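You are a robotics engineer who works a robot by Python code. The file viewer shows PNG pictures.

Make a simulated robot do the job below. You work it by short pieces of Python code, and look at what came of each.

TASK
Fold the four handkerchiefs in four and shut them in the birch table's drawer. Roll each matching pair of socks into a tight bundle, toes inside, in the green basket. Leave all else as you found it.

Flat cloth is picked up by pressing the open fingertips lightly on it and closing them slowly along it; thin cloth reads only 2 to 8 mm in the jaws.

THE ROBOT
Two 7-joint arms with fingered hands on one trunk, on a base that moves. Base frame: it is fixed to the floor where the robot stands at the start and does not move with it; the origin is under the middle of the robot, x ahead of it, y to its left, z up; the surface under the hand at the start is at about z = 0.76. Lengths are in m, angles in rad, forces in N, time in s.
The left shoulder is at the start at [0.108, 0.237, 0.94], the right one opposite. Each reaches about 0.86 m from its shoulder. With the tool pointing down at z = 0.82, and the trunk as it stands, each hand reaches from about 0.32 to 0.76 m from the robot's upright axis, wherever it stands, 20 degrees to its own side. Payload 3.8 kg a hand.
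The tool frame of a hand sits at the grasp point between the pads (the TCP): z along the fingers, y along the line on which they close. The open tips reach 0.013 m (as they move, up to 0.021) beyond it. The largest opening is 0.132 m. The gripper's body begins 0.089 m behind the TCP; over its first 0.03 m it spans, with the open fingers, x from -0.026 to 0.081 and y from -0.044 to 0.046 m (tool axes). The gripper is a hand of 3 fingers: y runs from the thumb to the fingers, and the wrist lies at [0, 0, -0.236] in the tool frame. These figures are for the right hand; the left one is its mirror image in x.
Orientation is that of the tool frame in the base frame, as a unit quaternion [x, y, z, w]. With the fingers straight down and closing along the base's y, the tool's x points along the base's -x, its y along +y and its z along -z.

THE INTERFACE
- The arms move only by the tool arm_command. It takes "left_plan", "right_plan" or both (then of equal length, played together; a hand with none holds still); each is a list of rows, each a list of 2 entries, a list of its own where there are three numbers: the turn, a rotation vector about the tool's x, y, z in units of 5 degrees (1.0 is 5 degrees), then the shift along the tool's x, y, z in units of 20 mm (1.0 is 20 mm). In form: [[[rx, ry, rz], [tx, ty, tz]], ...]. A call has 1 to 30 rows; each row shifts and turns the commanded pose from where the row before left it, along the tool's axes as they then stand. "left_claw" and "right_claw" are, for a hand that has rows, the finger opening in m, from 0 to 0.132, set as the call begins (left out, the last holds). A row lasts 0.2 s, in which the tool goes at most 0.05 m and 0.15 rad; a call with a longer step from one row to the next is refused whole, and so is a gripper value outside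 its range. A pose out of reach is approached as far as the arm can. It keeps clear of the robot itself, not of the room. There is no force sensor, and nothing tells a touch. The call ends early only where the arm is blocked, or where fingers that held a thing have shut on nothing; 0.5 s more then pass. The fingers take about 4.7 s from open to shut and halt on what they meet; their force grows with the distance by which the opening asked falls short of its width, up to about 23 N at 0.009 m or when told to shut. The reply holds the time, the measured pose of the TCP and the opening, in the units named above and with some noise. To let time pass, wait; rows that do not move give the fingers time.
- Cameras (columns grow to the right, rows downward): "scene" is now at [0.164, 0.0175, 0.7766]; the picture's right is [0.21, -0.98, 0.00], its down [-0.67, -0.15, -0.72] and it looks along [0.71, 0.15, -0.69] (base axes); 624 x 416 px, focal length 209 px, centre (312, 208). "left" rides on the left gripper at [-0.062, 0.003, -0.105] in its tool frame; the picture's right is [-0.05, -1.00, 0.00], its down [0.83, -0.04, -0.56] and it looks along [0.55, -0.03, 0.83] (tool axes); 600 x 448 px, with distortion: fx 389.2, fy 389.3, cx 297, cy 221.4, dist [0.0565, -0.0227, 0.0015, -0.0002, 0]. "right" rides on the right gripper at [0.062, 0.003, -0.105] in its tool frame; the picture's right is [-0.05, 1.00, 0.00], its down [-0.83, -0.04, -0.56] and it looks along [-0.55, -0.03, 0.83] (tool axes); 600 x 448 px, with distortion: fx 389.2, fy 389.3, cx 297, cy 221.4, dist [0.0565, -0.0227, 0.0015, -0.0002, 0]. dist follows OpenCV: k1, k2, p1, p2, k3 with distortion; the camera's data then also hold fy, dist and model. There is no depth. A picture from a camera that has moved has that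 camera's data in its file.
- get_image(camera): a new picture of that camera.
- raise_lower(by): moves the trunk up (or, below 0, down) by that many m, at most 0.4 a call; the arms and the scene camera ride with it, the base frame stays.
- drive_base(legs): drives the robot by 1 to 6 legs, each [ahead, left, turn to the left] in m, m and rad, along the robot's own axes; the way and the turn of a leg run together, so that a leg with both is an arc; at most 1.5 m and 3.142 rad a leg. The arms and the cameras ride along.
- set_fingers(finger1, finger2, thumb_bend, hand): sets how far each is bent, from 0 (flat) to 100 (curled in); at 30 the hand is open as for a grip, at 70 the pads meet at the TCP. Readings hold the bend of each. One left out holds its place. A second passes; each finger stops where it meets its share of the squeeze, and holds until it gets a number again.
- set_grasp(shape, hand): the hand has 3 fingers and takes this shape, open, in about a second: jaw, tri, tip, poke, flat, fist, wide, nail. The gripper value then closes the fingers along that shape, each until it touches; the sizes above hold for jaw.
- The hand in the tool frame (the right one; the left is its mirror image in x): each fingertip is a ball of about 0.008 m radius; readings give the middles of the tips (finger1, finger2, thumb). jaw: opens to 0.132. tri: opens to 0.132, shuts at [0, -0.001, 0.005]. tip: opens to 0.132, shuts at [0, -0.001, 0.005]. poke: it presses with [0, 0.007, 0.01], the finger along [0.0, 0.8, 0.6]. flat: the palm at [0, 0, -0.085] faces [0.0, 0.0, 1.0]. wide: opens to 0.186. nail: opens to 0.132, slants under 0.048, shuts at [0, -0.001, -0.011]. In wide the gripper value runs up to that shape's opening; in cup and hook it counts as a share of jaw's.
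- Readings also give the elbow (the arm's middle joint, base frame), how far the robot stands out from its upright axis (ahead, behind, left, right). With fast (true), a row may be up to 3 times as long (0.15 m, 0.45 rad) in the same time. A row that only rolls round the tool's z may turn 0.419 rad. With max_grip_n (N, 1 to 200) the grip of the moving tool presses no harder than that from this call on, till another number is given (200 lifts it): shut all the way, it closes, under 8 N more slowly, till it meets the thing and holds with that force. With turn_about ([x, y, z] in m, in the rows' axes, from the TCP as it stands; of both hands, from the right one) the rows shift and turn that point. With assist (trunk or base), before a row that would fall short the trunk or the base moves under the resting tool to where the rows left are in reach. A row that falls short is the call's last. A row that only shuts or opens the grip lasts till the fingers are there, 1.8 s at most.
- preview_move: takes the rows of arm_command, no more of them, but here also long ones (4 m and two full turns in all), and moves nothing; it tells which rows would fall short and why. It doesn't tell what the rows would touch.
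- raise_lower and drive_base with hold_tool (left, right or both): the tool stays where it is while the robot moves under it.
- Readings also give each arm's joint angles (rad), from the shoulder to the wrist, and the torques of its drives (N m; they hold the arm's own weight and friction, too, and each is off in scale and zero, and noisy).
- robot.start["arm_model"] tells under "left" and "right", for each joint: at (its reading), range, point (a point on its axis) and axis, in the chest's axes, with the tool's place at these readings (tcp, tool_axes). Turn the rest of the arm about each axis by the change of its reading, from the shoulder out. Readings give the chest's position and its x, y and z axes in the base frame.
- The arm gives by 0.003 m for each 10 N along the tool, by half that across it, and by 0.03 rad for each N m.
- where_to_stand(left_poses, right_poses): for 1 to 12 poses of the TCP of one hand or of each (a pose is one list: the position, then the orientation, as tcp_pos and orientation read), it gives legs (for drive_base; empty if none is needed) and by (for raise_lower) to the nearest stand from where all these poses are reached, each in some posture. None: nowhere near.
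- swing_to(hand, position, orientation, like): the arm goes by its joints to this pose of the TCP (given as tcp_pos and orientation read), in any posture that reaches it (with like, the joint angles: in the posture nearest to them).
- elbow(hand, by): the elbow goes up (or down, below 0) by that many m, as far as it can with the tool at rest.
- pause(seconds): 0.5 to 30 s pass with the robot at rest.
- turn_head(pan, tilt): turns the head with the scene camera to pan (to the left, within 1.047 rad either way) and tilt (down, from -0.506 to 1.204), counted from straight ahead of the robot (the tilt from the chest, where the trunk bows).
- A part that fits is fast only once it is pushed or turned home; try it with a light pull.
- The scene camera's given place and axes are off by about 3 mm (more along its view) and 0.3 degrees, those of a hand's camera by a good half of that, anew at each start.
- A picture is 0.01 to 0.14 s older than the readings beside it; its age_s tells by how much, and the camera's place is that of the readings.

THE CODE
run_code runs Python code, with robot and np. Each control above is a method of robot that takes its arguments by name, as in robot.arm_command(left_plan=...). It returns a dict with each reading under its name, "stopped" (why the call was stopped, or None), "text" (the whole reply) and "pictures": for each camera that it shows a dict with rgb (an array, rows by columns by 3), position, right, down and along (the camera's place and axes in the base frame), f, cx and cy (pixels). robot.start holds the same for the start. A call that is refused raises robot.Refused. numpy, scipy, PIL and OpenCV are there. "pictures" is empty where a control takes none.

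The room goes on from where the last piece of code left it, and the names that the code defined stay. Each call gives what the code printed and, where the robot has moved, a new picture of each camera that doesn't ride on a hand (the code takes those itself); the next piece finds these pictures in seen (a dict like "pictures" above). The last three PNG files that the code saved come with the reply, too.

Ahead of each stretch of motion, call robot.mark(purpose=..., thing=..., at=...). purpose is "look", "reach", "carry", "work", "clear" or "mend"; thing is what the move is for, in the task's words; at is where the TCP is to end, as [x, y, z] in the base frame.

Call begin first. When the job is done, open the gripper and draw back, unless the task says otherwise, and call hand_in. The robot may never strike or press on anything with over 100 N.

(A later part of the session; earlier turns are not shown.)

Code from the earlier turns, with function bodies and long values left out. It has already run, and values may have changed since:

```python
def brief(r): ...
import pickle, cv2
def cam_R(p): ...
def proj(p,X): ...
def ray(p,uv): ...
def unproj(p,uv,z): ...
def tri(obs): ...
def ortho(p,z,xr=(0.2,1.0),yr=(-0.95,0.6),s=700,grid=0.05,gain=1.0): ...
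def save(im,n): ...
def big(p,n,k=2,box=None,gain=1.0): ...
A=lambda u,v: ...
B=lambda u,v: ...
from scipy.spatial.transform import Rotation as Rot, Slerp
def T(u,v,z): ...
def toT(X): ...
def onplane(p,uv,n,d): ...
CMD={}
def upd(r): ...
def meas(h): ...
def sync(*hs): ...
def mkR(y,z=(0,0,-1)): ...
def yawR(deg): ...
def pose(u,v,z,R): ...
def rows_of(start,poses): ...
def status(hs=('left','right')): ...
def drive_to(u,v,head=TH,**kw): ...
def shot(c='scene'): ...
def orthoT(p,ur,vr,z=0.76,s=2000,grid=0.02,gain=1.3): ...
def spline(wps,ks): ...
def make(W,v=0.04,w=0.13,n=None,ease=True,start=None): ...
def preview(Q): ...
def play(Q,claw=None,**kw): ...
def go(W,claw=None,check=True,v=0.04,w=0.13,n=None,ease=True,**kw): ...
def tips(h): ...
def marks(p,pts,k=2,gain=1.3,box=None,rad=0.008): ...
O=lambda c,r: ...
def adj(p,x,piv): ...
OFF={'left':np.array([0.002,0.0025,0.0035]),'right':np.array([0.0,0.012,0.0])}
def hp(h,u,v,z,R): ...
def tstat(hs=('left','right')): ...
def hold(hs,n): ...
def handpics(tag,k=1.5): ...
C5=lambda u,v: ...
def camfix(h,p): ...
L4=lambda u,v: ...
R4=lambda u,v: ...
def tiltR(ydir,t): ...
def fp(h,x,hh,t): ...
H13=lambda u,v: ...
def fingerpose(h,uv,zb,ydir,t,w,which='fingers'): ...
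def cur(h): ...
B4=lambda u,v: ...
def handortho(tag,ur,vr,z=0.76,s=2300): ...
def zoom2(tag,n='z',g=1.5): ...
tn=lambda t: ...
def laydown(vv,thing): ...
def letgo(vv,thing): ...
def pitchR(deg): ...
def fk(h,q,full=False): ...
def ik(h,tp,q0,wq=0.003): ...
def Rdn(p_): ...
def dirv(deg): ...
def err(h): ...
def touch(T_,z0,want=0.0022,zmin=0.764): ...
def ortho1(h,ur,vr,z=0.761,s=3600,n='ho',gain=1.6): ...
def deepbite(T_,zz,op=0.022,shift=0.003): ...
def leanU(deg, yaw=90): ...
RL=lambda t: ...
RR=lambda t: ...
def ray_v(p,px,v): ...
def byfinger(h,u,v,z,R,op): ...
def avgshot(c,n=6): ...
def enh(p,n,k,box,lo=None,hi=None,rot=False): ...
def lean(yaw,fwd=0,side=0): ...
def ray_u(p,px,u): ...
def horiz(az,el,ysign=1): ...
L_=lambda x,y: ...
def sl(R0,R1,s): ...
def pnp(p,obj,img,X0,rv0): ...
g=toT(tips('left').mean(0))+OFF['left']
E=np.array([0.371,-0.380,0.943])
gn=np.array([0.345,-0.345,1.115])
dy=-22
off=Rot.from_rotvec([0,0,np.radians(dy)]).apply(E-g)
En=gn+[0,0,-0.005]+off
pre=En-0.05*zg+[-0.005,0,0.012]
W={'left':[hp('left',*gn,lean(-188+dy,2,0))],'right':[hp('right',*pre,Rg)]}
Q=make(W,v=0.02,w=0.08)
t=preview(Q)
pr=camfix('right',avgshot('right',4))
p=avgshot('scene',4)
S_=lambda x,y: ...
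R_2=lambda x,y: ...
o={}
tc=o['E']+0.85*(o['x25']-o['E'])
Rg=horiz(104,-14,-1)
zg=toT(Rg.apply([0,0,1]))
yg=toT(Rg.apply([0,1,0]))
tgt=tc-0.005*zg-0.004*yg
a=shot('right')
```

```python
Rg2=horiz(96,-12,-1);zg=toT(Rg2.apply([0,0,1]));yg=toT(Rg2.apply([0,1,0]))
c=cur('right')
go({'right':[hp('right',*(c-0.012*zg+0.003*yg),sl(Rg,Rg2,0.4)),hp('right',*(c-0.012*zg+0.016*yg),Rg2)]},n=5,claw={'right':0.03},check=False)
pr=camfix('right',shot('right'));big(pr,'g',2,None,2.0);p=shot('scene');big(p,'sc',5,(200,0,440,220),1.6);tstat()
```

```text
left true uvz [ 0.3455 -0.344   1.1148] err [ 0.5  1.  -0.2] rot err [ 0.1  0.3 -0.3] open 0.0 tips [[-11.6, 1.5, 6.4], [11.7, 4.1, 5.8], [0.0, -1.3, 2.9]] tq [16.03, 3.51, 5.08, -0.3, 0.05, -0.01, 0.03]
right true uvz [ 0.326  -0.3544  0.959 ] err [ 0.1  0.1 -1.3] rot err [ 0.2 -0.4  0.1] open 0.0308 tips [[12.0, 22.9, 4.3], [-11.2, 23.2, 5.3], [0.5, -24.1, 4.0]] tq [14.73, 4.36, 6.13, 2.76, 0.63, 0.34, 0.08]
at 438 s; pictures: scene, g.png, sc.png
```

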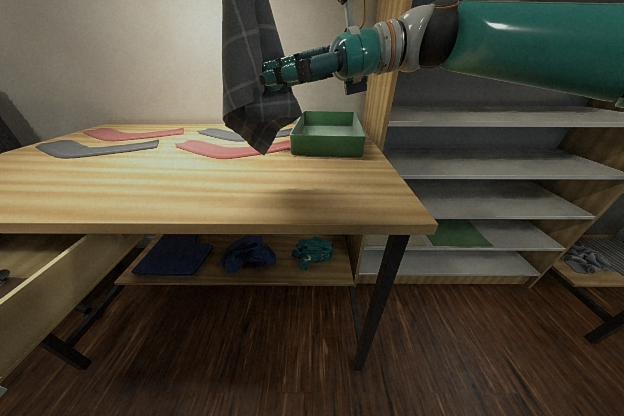

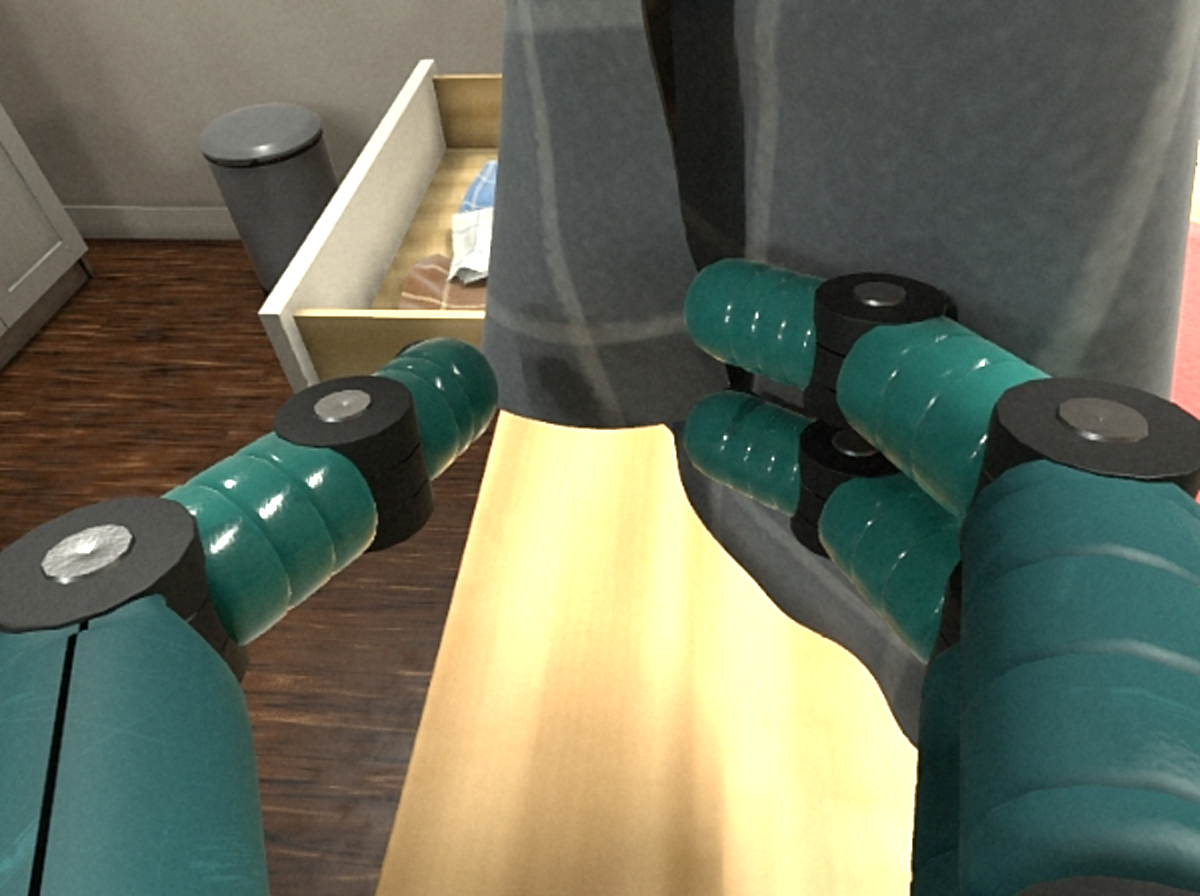

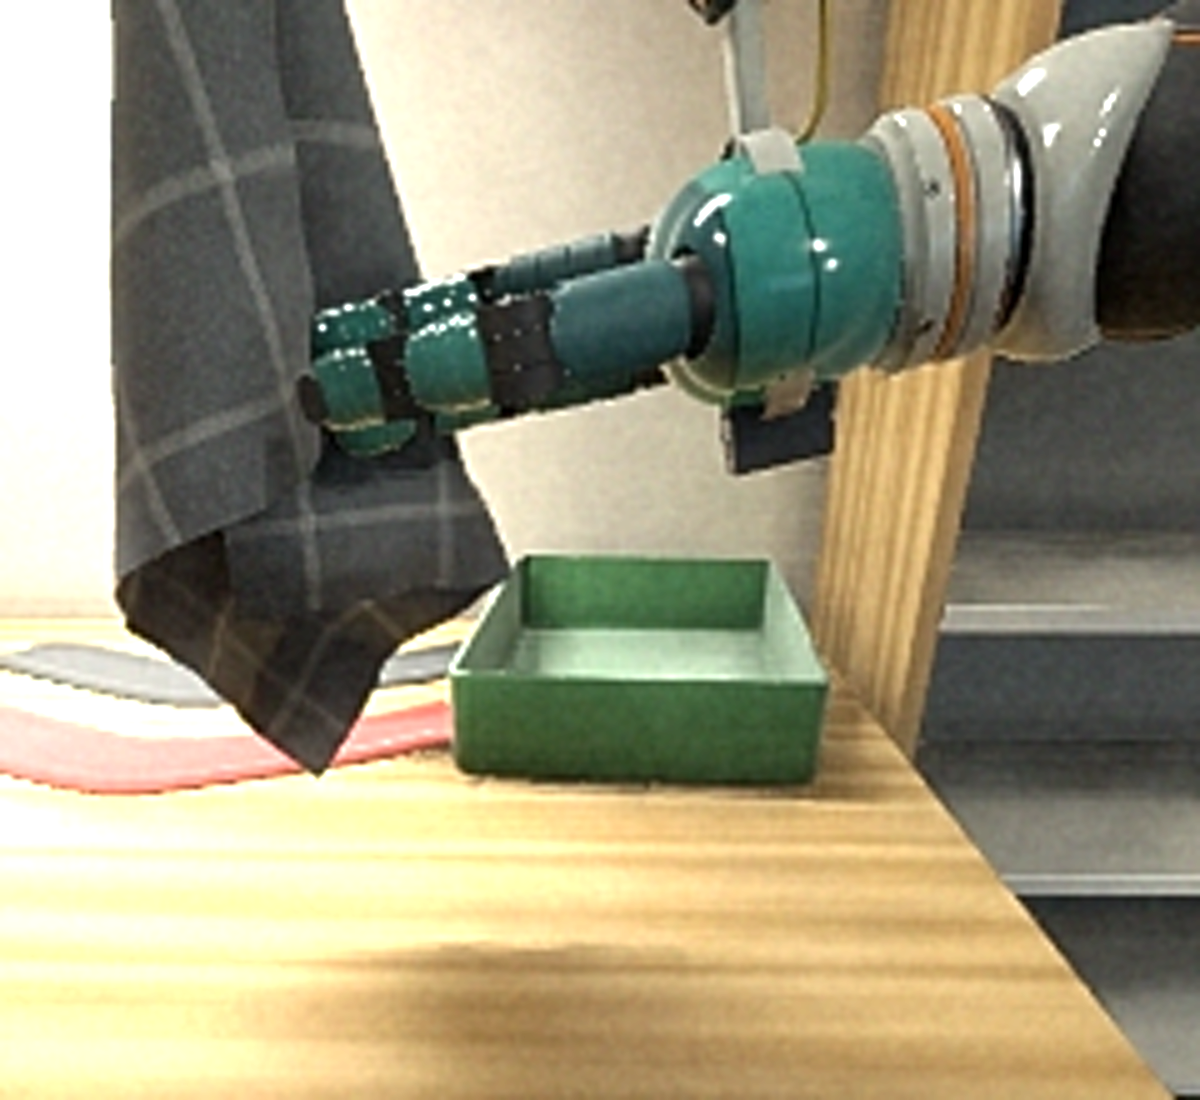

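```python
Rg3=horiz(80,-10,-1)
go({'right':[byfinger('right',0.350,-0.372,0.962,sl(Rg2,Rg3,0.5),0.03),byfinger('right',0.350,-0.388,0.963,Rg3,0.03)]},n=6,check=False)
import time
for i in range(4):
    time.sleep(0.6);x=shot('right')
pr=camfix('right',avgshot('right',2));big(pr,'g',2,None,2.0);p=avgshot('scene',2);enh(p,'sc',9,(215,0,315,130),10,110);tstat(['right']);print(toT(tips('right'))+OFF['right'])
```

```text
right true uvz [ 0.3263 -0.389   0.963 ] err [-0.2 -0.1 -0.9] rot err [-0.1 -0.1 -0. ] open 0.0308 tips [[12.0, 22.9, 4.3], [-11.2, 23.2, 5.3], [0.5, -24.1, 4.0]] tq [12.22, 5.3, 6.55, 3.01, 0.41, 0.49, 0.05]
[[ 0.34990979 -0.38677221  0.97408358]
 [ 0.34968406 -0.38985029  0.9510661 ]
 [ 0.30324783 -0.38076703  0.96277255]]
at 445 s; pictures: scene, g.png, sc.png
```

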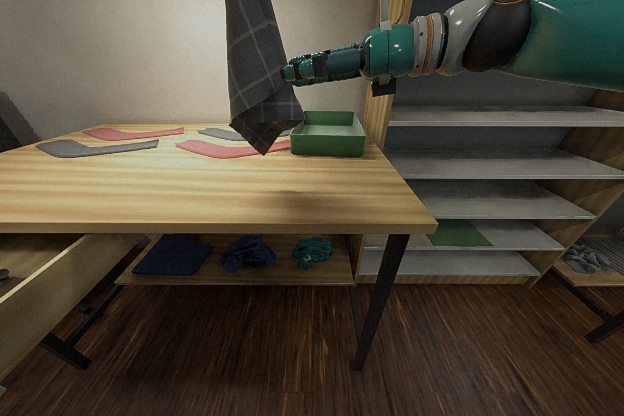

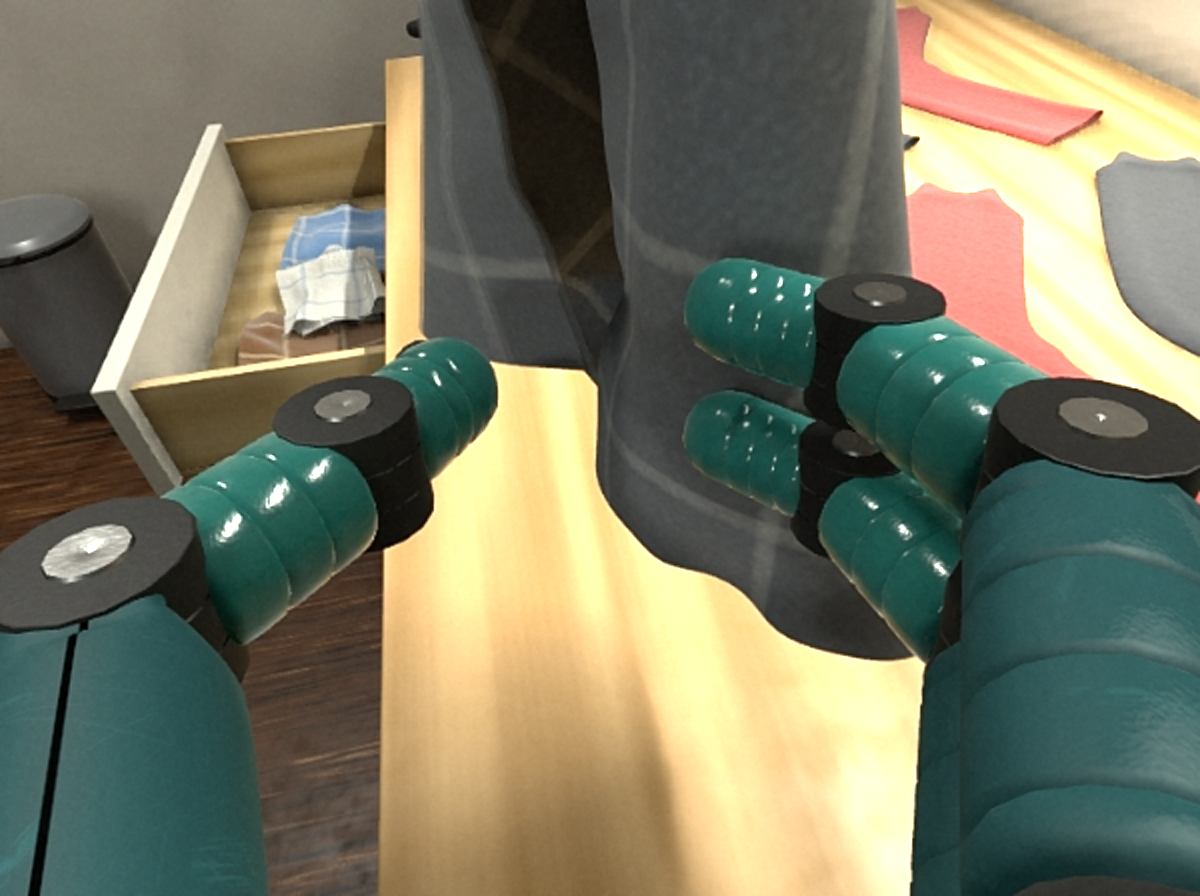

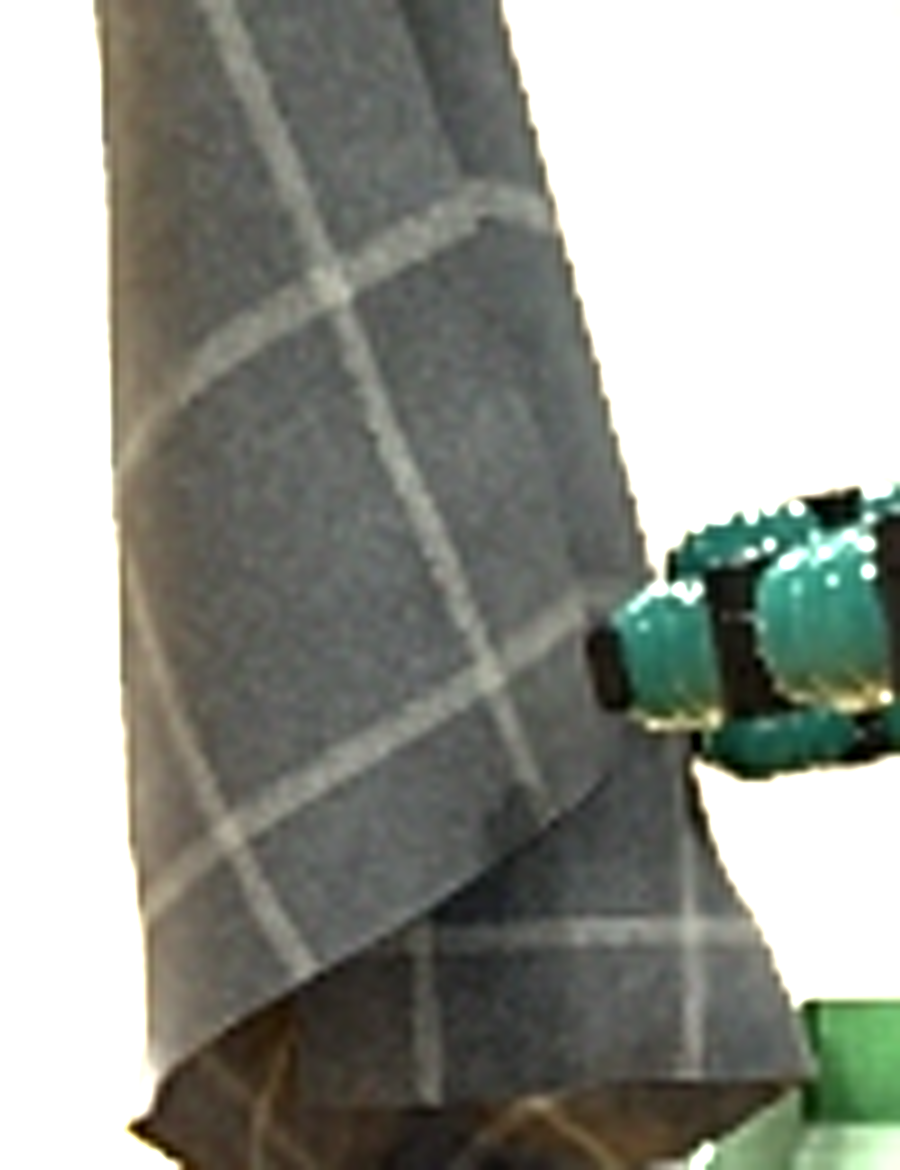

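```python
pr=camfix('right',avgshot('right',2));p=avgshot('scene',2)
enh(pr,'g',6,(190,0,390,220),10,80);enh(p,'sc',9,(215,0,315,130),10,110)
pl=camfix('left',shot('left'));big(pl,'l',2,None,1.6)
```

```text
at 449 s; pictures: g.png, sc.png, l.png
```

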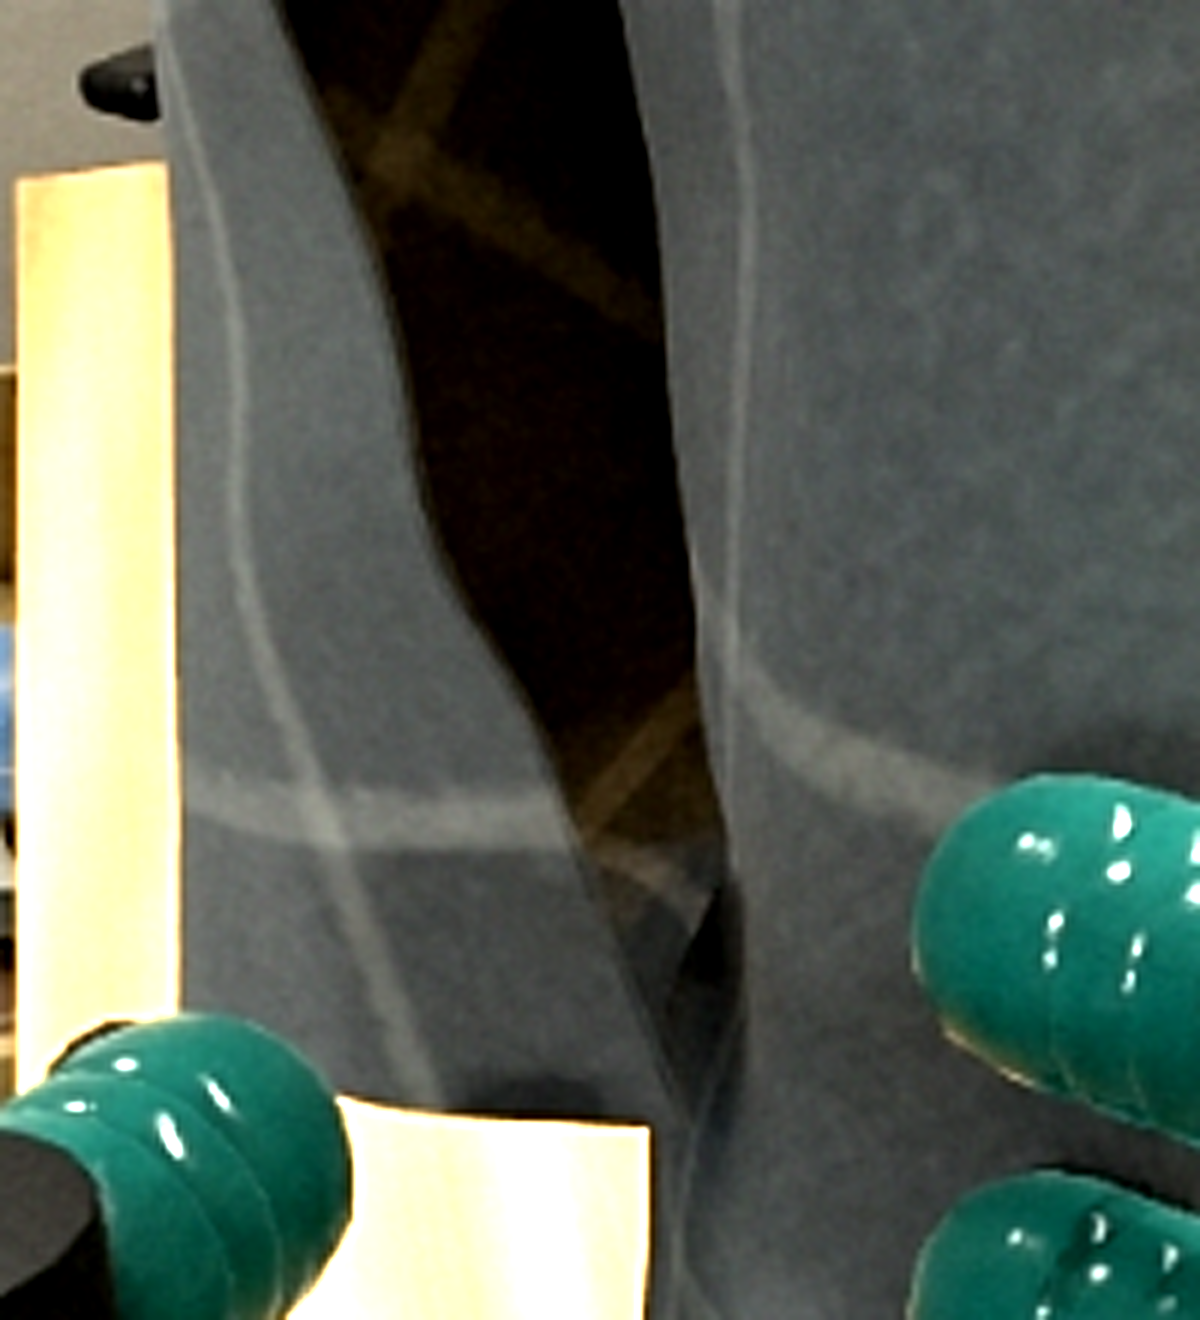

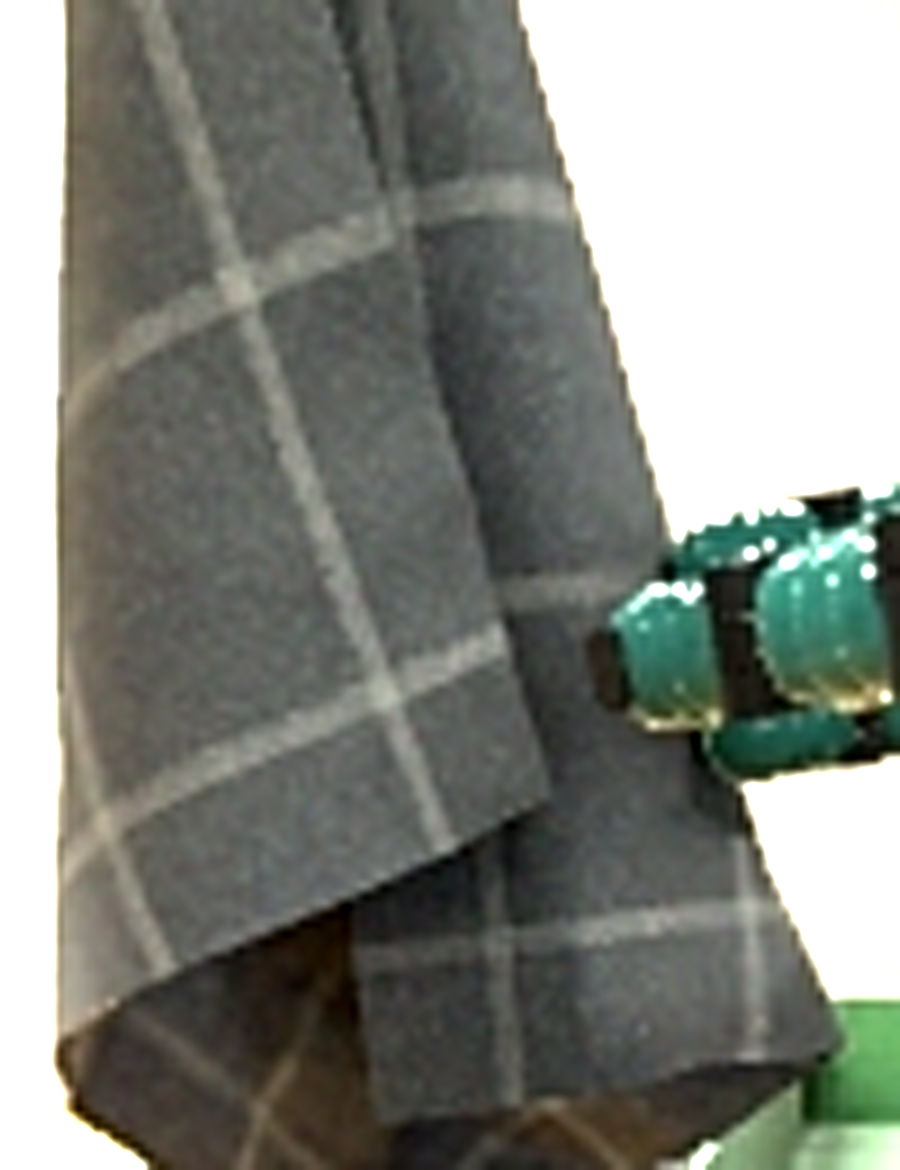

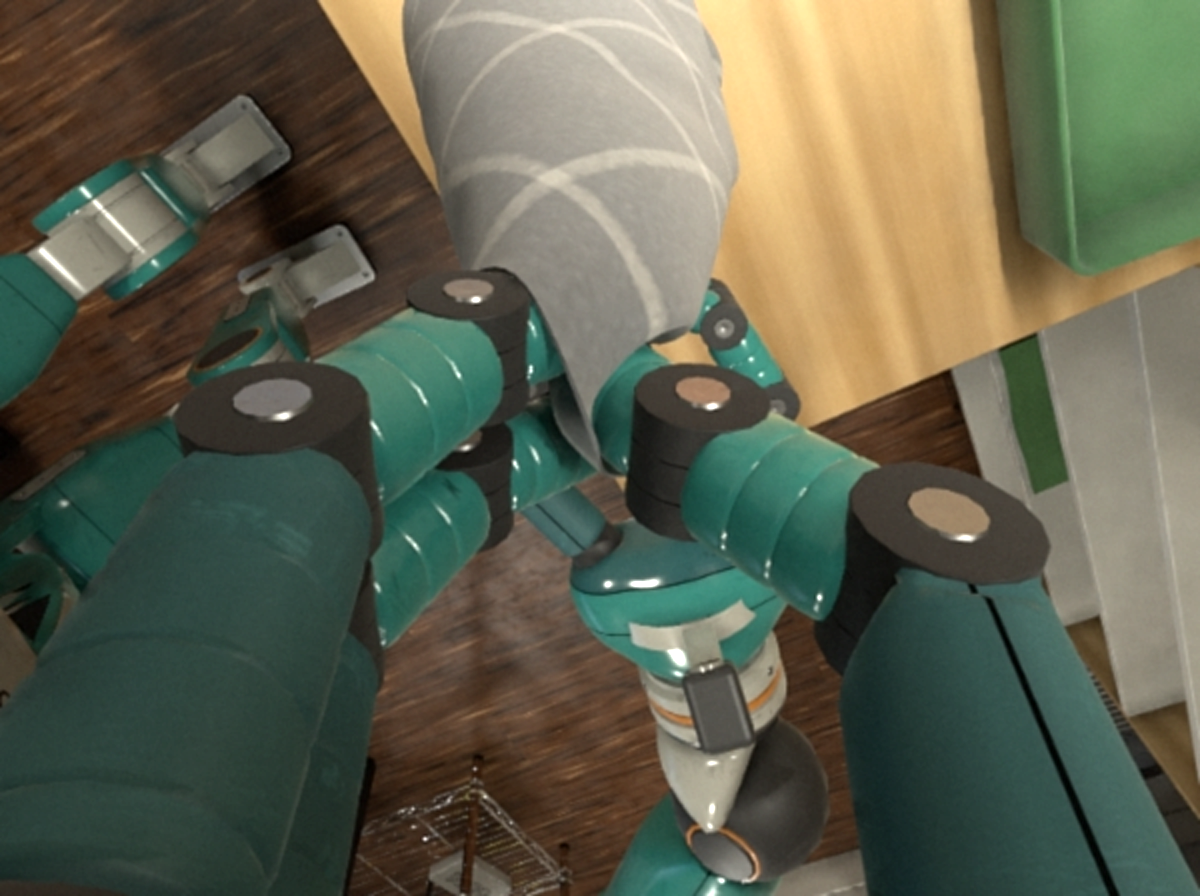

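```python
R_2=lambda x,y:np.array([190+x/6-.42,y/6-.42])
for n,a,b in[('E',(550,795),(695,1130)),('h25',(505,635),(565,815)),('x25',(385,690),(322,815))]:
    X,e=tri([(p,S_(*a)),(pr,R_2(*b))]);print(n,toT(X).round(4),e)
for n,b in[('hem',(420,480)),('hem',(350,180)),('Fl',(735,480)),('Fl',(745,180)),('Fl',(745,680))]:
    print(n,[ray_v(pr,R_2(*b),v).round(3).tolist() for v in(-0.36,-0.35,-0.34)])
```

```text
E [ 0.3338 -0.3629  0.9459] [array([-0.1, -0.1]), array([0.1, 0.6])]
h25 [ 0.3274 -0.359   0.9683] [array([-0.2, -0.2]), array([0.2, 0.8])]
x25 [ 0.3131 -0.3426  0.9612] [array([0., 0.]), array([-0. , -0.1])]
hem [[0.321, -0.36, 0.991], [0.322, -0.35, 0.986], [0.322, -0.34, 0.982]]
hem [[0.319, -0.36, 1.006], [0.32, -0.35, 1.003], [0.32, -0.34, 1.0]]
Fl [[0.338, -0.36, 0.988], [0.34, -0.35, 0.984], [0.342, -0.34, 0.979]]
Fl [[0.339, -0.36, 1.004], [0.341, -0.35, 1.0], [0.343, -0.34, 0.997]]
Fl [[0.338, -0.36, 0.976], [0.34, -0.35, 0.971], [0.343, -0.34, 0.965]]
at 449 s; pictures: none, as the robot has not moved
```

```python
Rg4=horiz(88,-10,-1)
robot.mark(purpose='mend',thing='grey handkerchief',at=byfinger('right',0.322,-0.333,0.998,Rg4,0.03)[0].tolist())
go({'right':[byfinger('right',0.343,-0.378,0.995,Rg3,0.03),byfinger('right',0.337,-0.355,1.0,sl(Rg3,Rg4,0.5),0.03),byfinger('right',0.331,-0.338,1.0,Rg4,0.03),byfinger('right',0.321,-0.331,0.998,Rg4,0.03)]},v=0.009,check=False)
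pr=camfix('right',shot('right'));big(pr,'g',2,None,2.0);p=shot('scene');enh(p,'sc',9,(205,0,305,130),10,110)
```

```text
at 452 s; pictures: scene, g.png, sc.png
```

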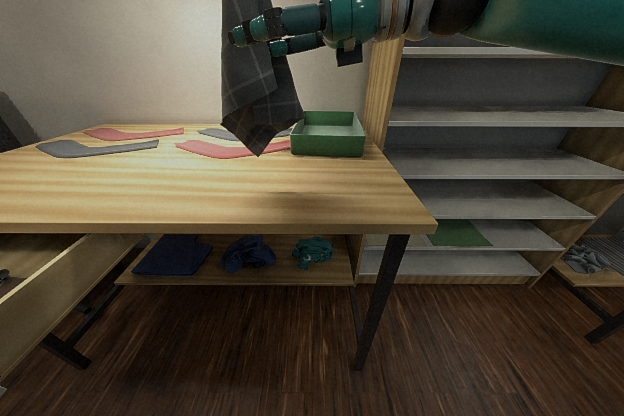

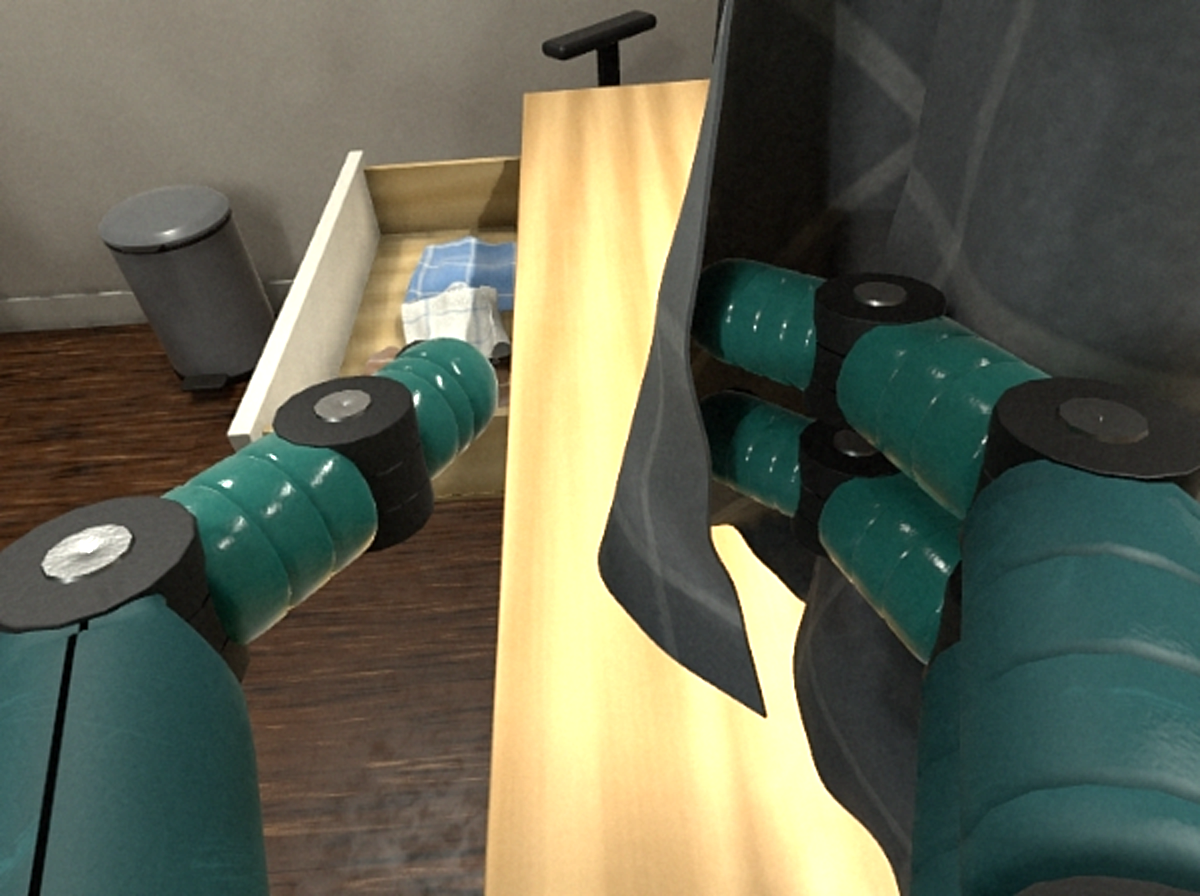

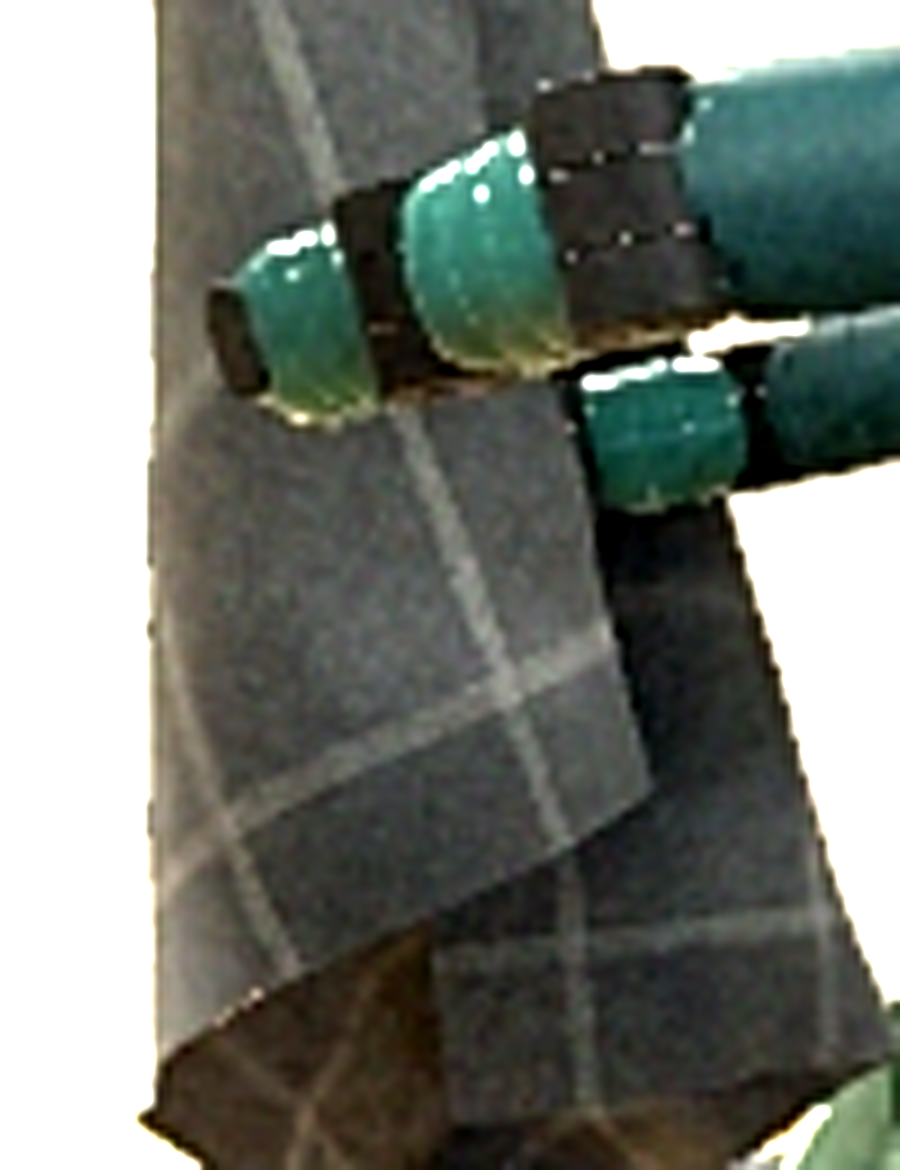

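```python
Rg5=horiz(92,-16,-1)
robot.mark(purpose='mend',thing='grey handkerchief',at=byfinger('right',0.316,-0.343,0.959,Rg5,0.003)[0].tolist())
go({'right':[byfinger('right',0.319,-0.336,0.978,sl(Rg4,Rg5,0.5),0.03),byfinger('right',0.318,-0.342,0.959,Rg5,0.03)]},v=0.011,check=False)
a=shot('right');s1=shot('scene')
go({'right':[byfinger('right',0.316,-0.342,0.959,Rg5,0.003)]},n=6,ease=False,claw={'right':0.003},check=False)
b=shot('right');tstat()
save(np.clip(cv2.resize(np.hstack([a['rgb'],b['rgb']]),None,fx=1.3,fy=1.3,interpolation=cv2.INTER_CUBIC)*2,0,255).astype(np.uint8),'bite')
p=shot('scene');enh(p,'sc',9,(205,0,305,130),10,110)
```

```text
left true uvz [ 0.3454 -0.3441  1.1151] err [0.4 0.9 0.1] rot err [ 0.1  0.3 -0.3] open 0.0 tips [[-11.6, 1.5, 6.4], [11.7, 4.1, 5.8], [0.0, -1.3, 2.9]] tq [15.91, 3.64, 5.05, -0.27, 0.05, -0.01, 0.03]
right true uvz [ 0.307  -0.3471  0.9599] err [ 0.3  0.1 -0.5] rot err [ 0.  -0.2 -0. ] open 0.0034 tips [[11.0, 9.2, 5.6], [-12.2, 8.6, 5.0], [0.0, -9.1, 2.3]] tq [13.86, 5.12, 6.68, 2.54, 0.52, 0.47, 0.05]
at 457 s; pictures: scene, bite.png, sc.png
```

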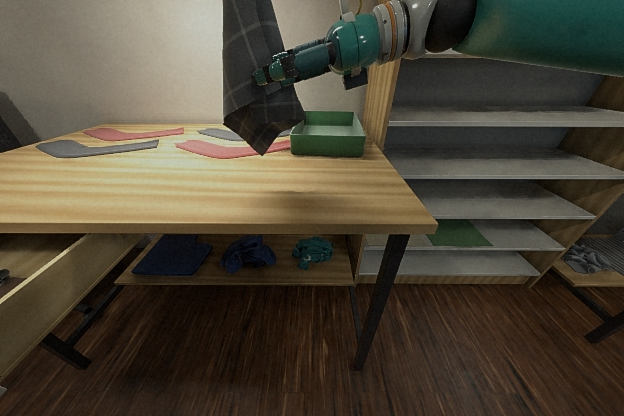

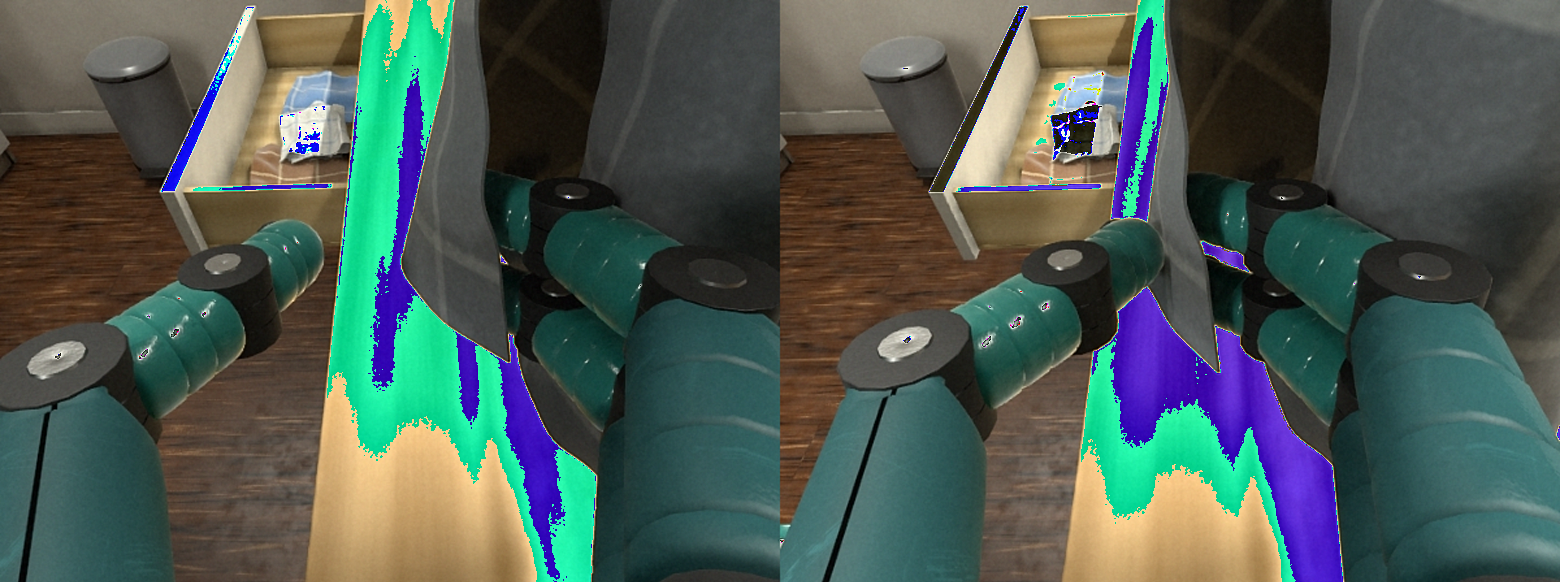

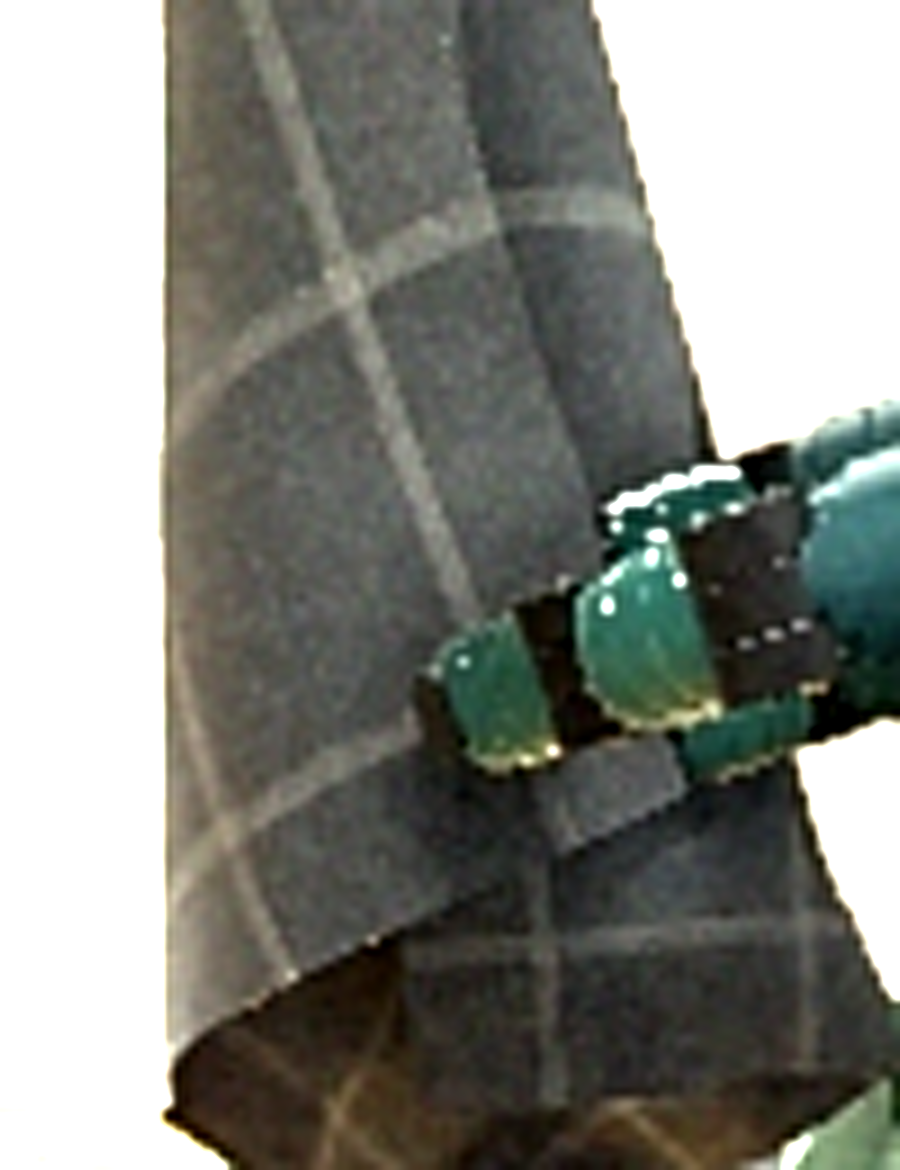

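```python
play(hold(['right'],4),claw={'right':0.0015});tstat(['right'])
big(shot('right'),'g',1.5,None,2.0)
```

```text
right true uvz [ 0.307  -0.3471  0.9598] err [ 0.3  0.1 -0.6] rot err [-0.1 -0.1 -0. ] open 0.0 tips [[11.3, 4.1, 5.3], [-12.4, 2.5, 5.9], [-0.6, -4.7, 4.1]] tq [13.95, 4.33, 7.21, 2.16, 0.46, 0.38, 0.0]
at 458 s; pictures: scene, g.png
```

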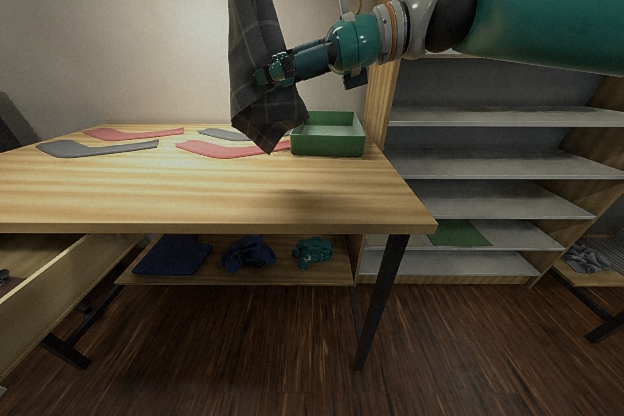

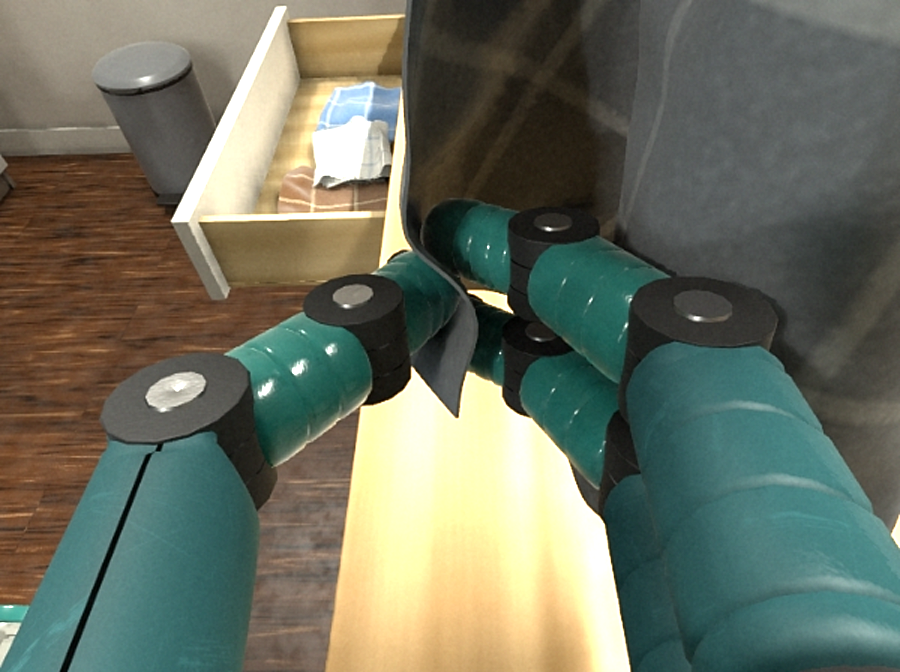

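```python
RRf=lean(-5,0,20);R0r=CMD['right'][1]
Lp=[(0.345,-0.33,1.108,-170),(0.338,-0.315,1.09,-125),(0.328,-0.305,1.068,-78),(0.32,-0.30,1.04,-30)]
Rp=[(0.295,-0.39,0.973),(0.293,-0.44,0.995),(0.303,-0.475,1.018),(0.32,-0.494,1.037)]
W={'left':[hp('left',*x[:3],lean(x[3],0,0)) for x in Lp],'right':[hp('right',*x,sl(R0r,RRf,s)) for x,s in zip(Rp,(0.1,0.35,0.68,1))]}
Q=make(W,v=0.022,w=0.135);print(len(Q['left']),[round(float(np.linalg.norm(toT(a[0]-b[0])+OFF['left']-OFF['right'])),3) for a,b in zip(Q['left'],Q['right'])]);t=preview(Q);print(t)
if 'every row is in reach' in t:
    robot.mark(purpose='mend',thing='grey handkerchief',at=T(*Rp[-1]).tolist())
    play(Q);tstat()
    big(shot('scene'),'sc',5,(190,0,430,220),1.5)
    handpics('g',1.3)
```

```text
26 [0.159, 0.158, 0.157, 0.156, 0.156, 0.156, 0.156, 0.157, 0.158, 0.159, 0.161, 0.163, 0.165, 0.167, 0.169, 0.172, 0.175, 0.177, 0.18, 0.182, 0.185, 0.187, 0.19, 0.192, 0.193, 0.194]
every row is in reach
left fingertips at the last pose, as now bent (base frame): [[0.258, -0.36, 1.031], [0.275, -0.343, 1.031], [0.262, -0.348, 1.034]]
right fingertips at the last pose, as now bent (base frame): [[0.24, -0.539, 1.035], [0.233, -0.561, 1.027], [0.228, -0.549, 1.033]]
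left true uvz [ 0.3202 -0.2994  1.0393] err [ 0.2  0.6 -0.7] rot err [-0.2 -0.2 -0. ] open 0.0 tips [[-12.0, 2.2, 5.9], [12.4, 1.7, 4.7], [0.0, -1.1, 2.0]] tq [14.79, 3.24, 5.46, -1.34, -0.1, -0.33, 0.09]
right true uvz [ 0.3199 -0.4937  1.0362] err [-0.1  0.3 -0.8] rot err [ 0.  -0.2  0.1] open 0.0 tips [[11.3, 4.1, 5.3], [-11.7, 2.1, 6.1], [-0.4, -3.8, 3.8]] tq [14.45, 5.29, 6.63, -1.03, 0.03, -0.1, 0.04]
at 467 s; pictures: scene, sc.png, hands.png
```

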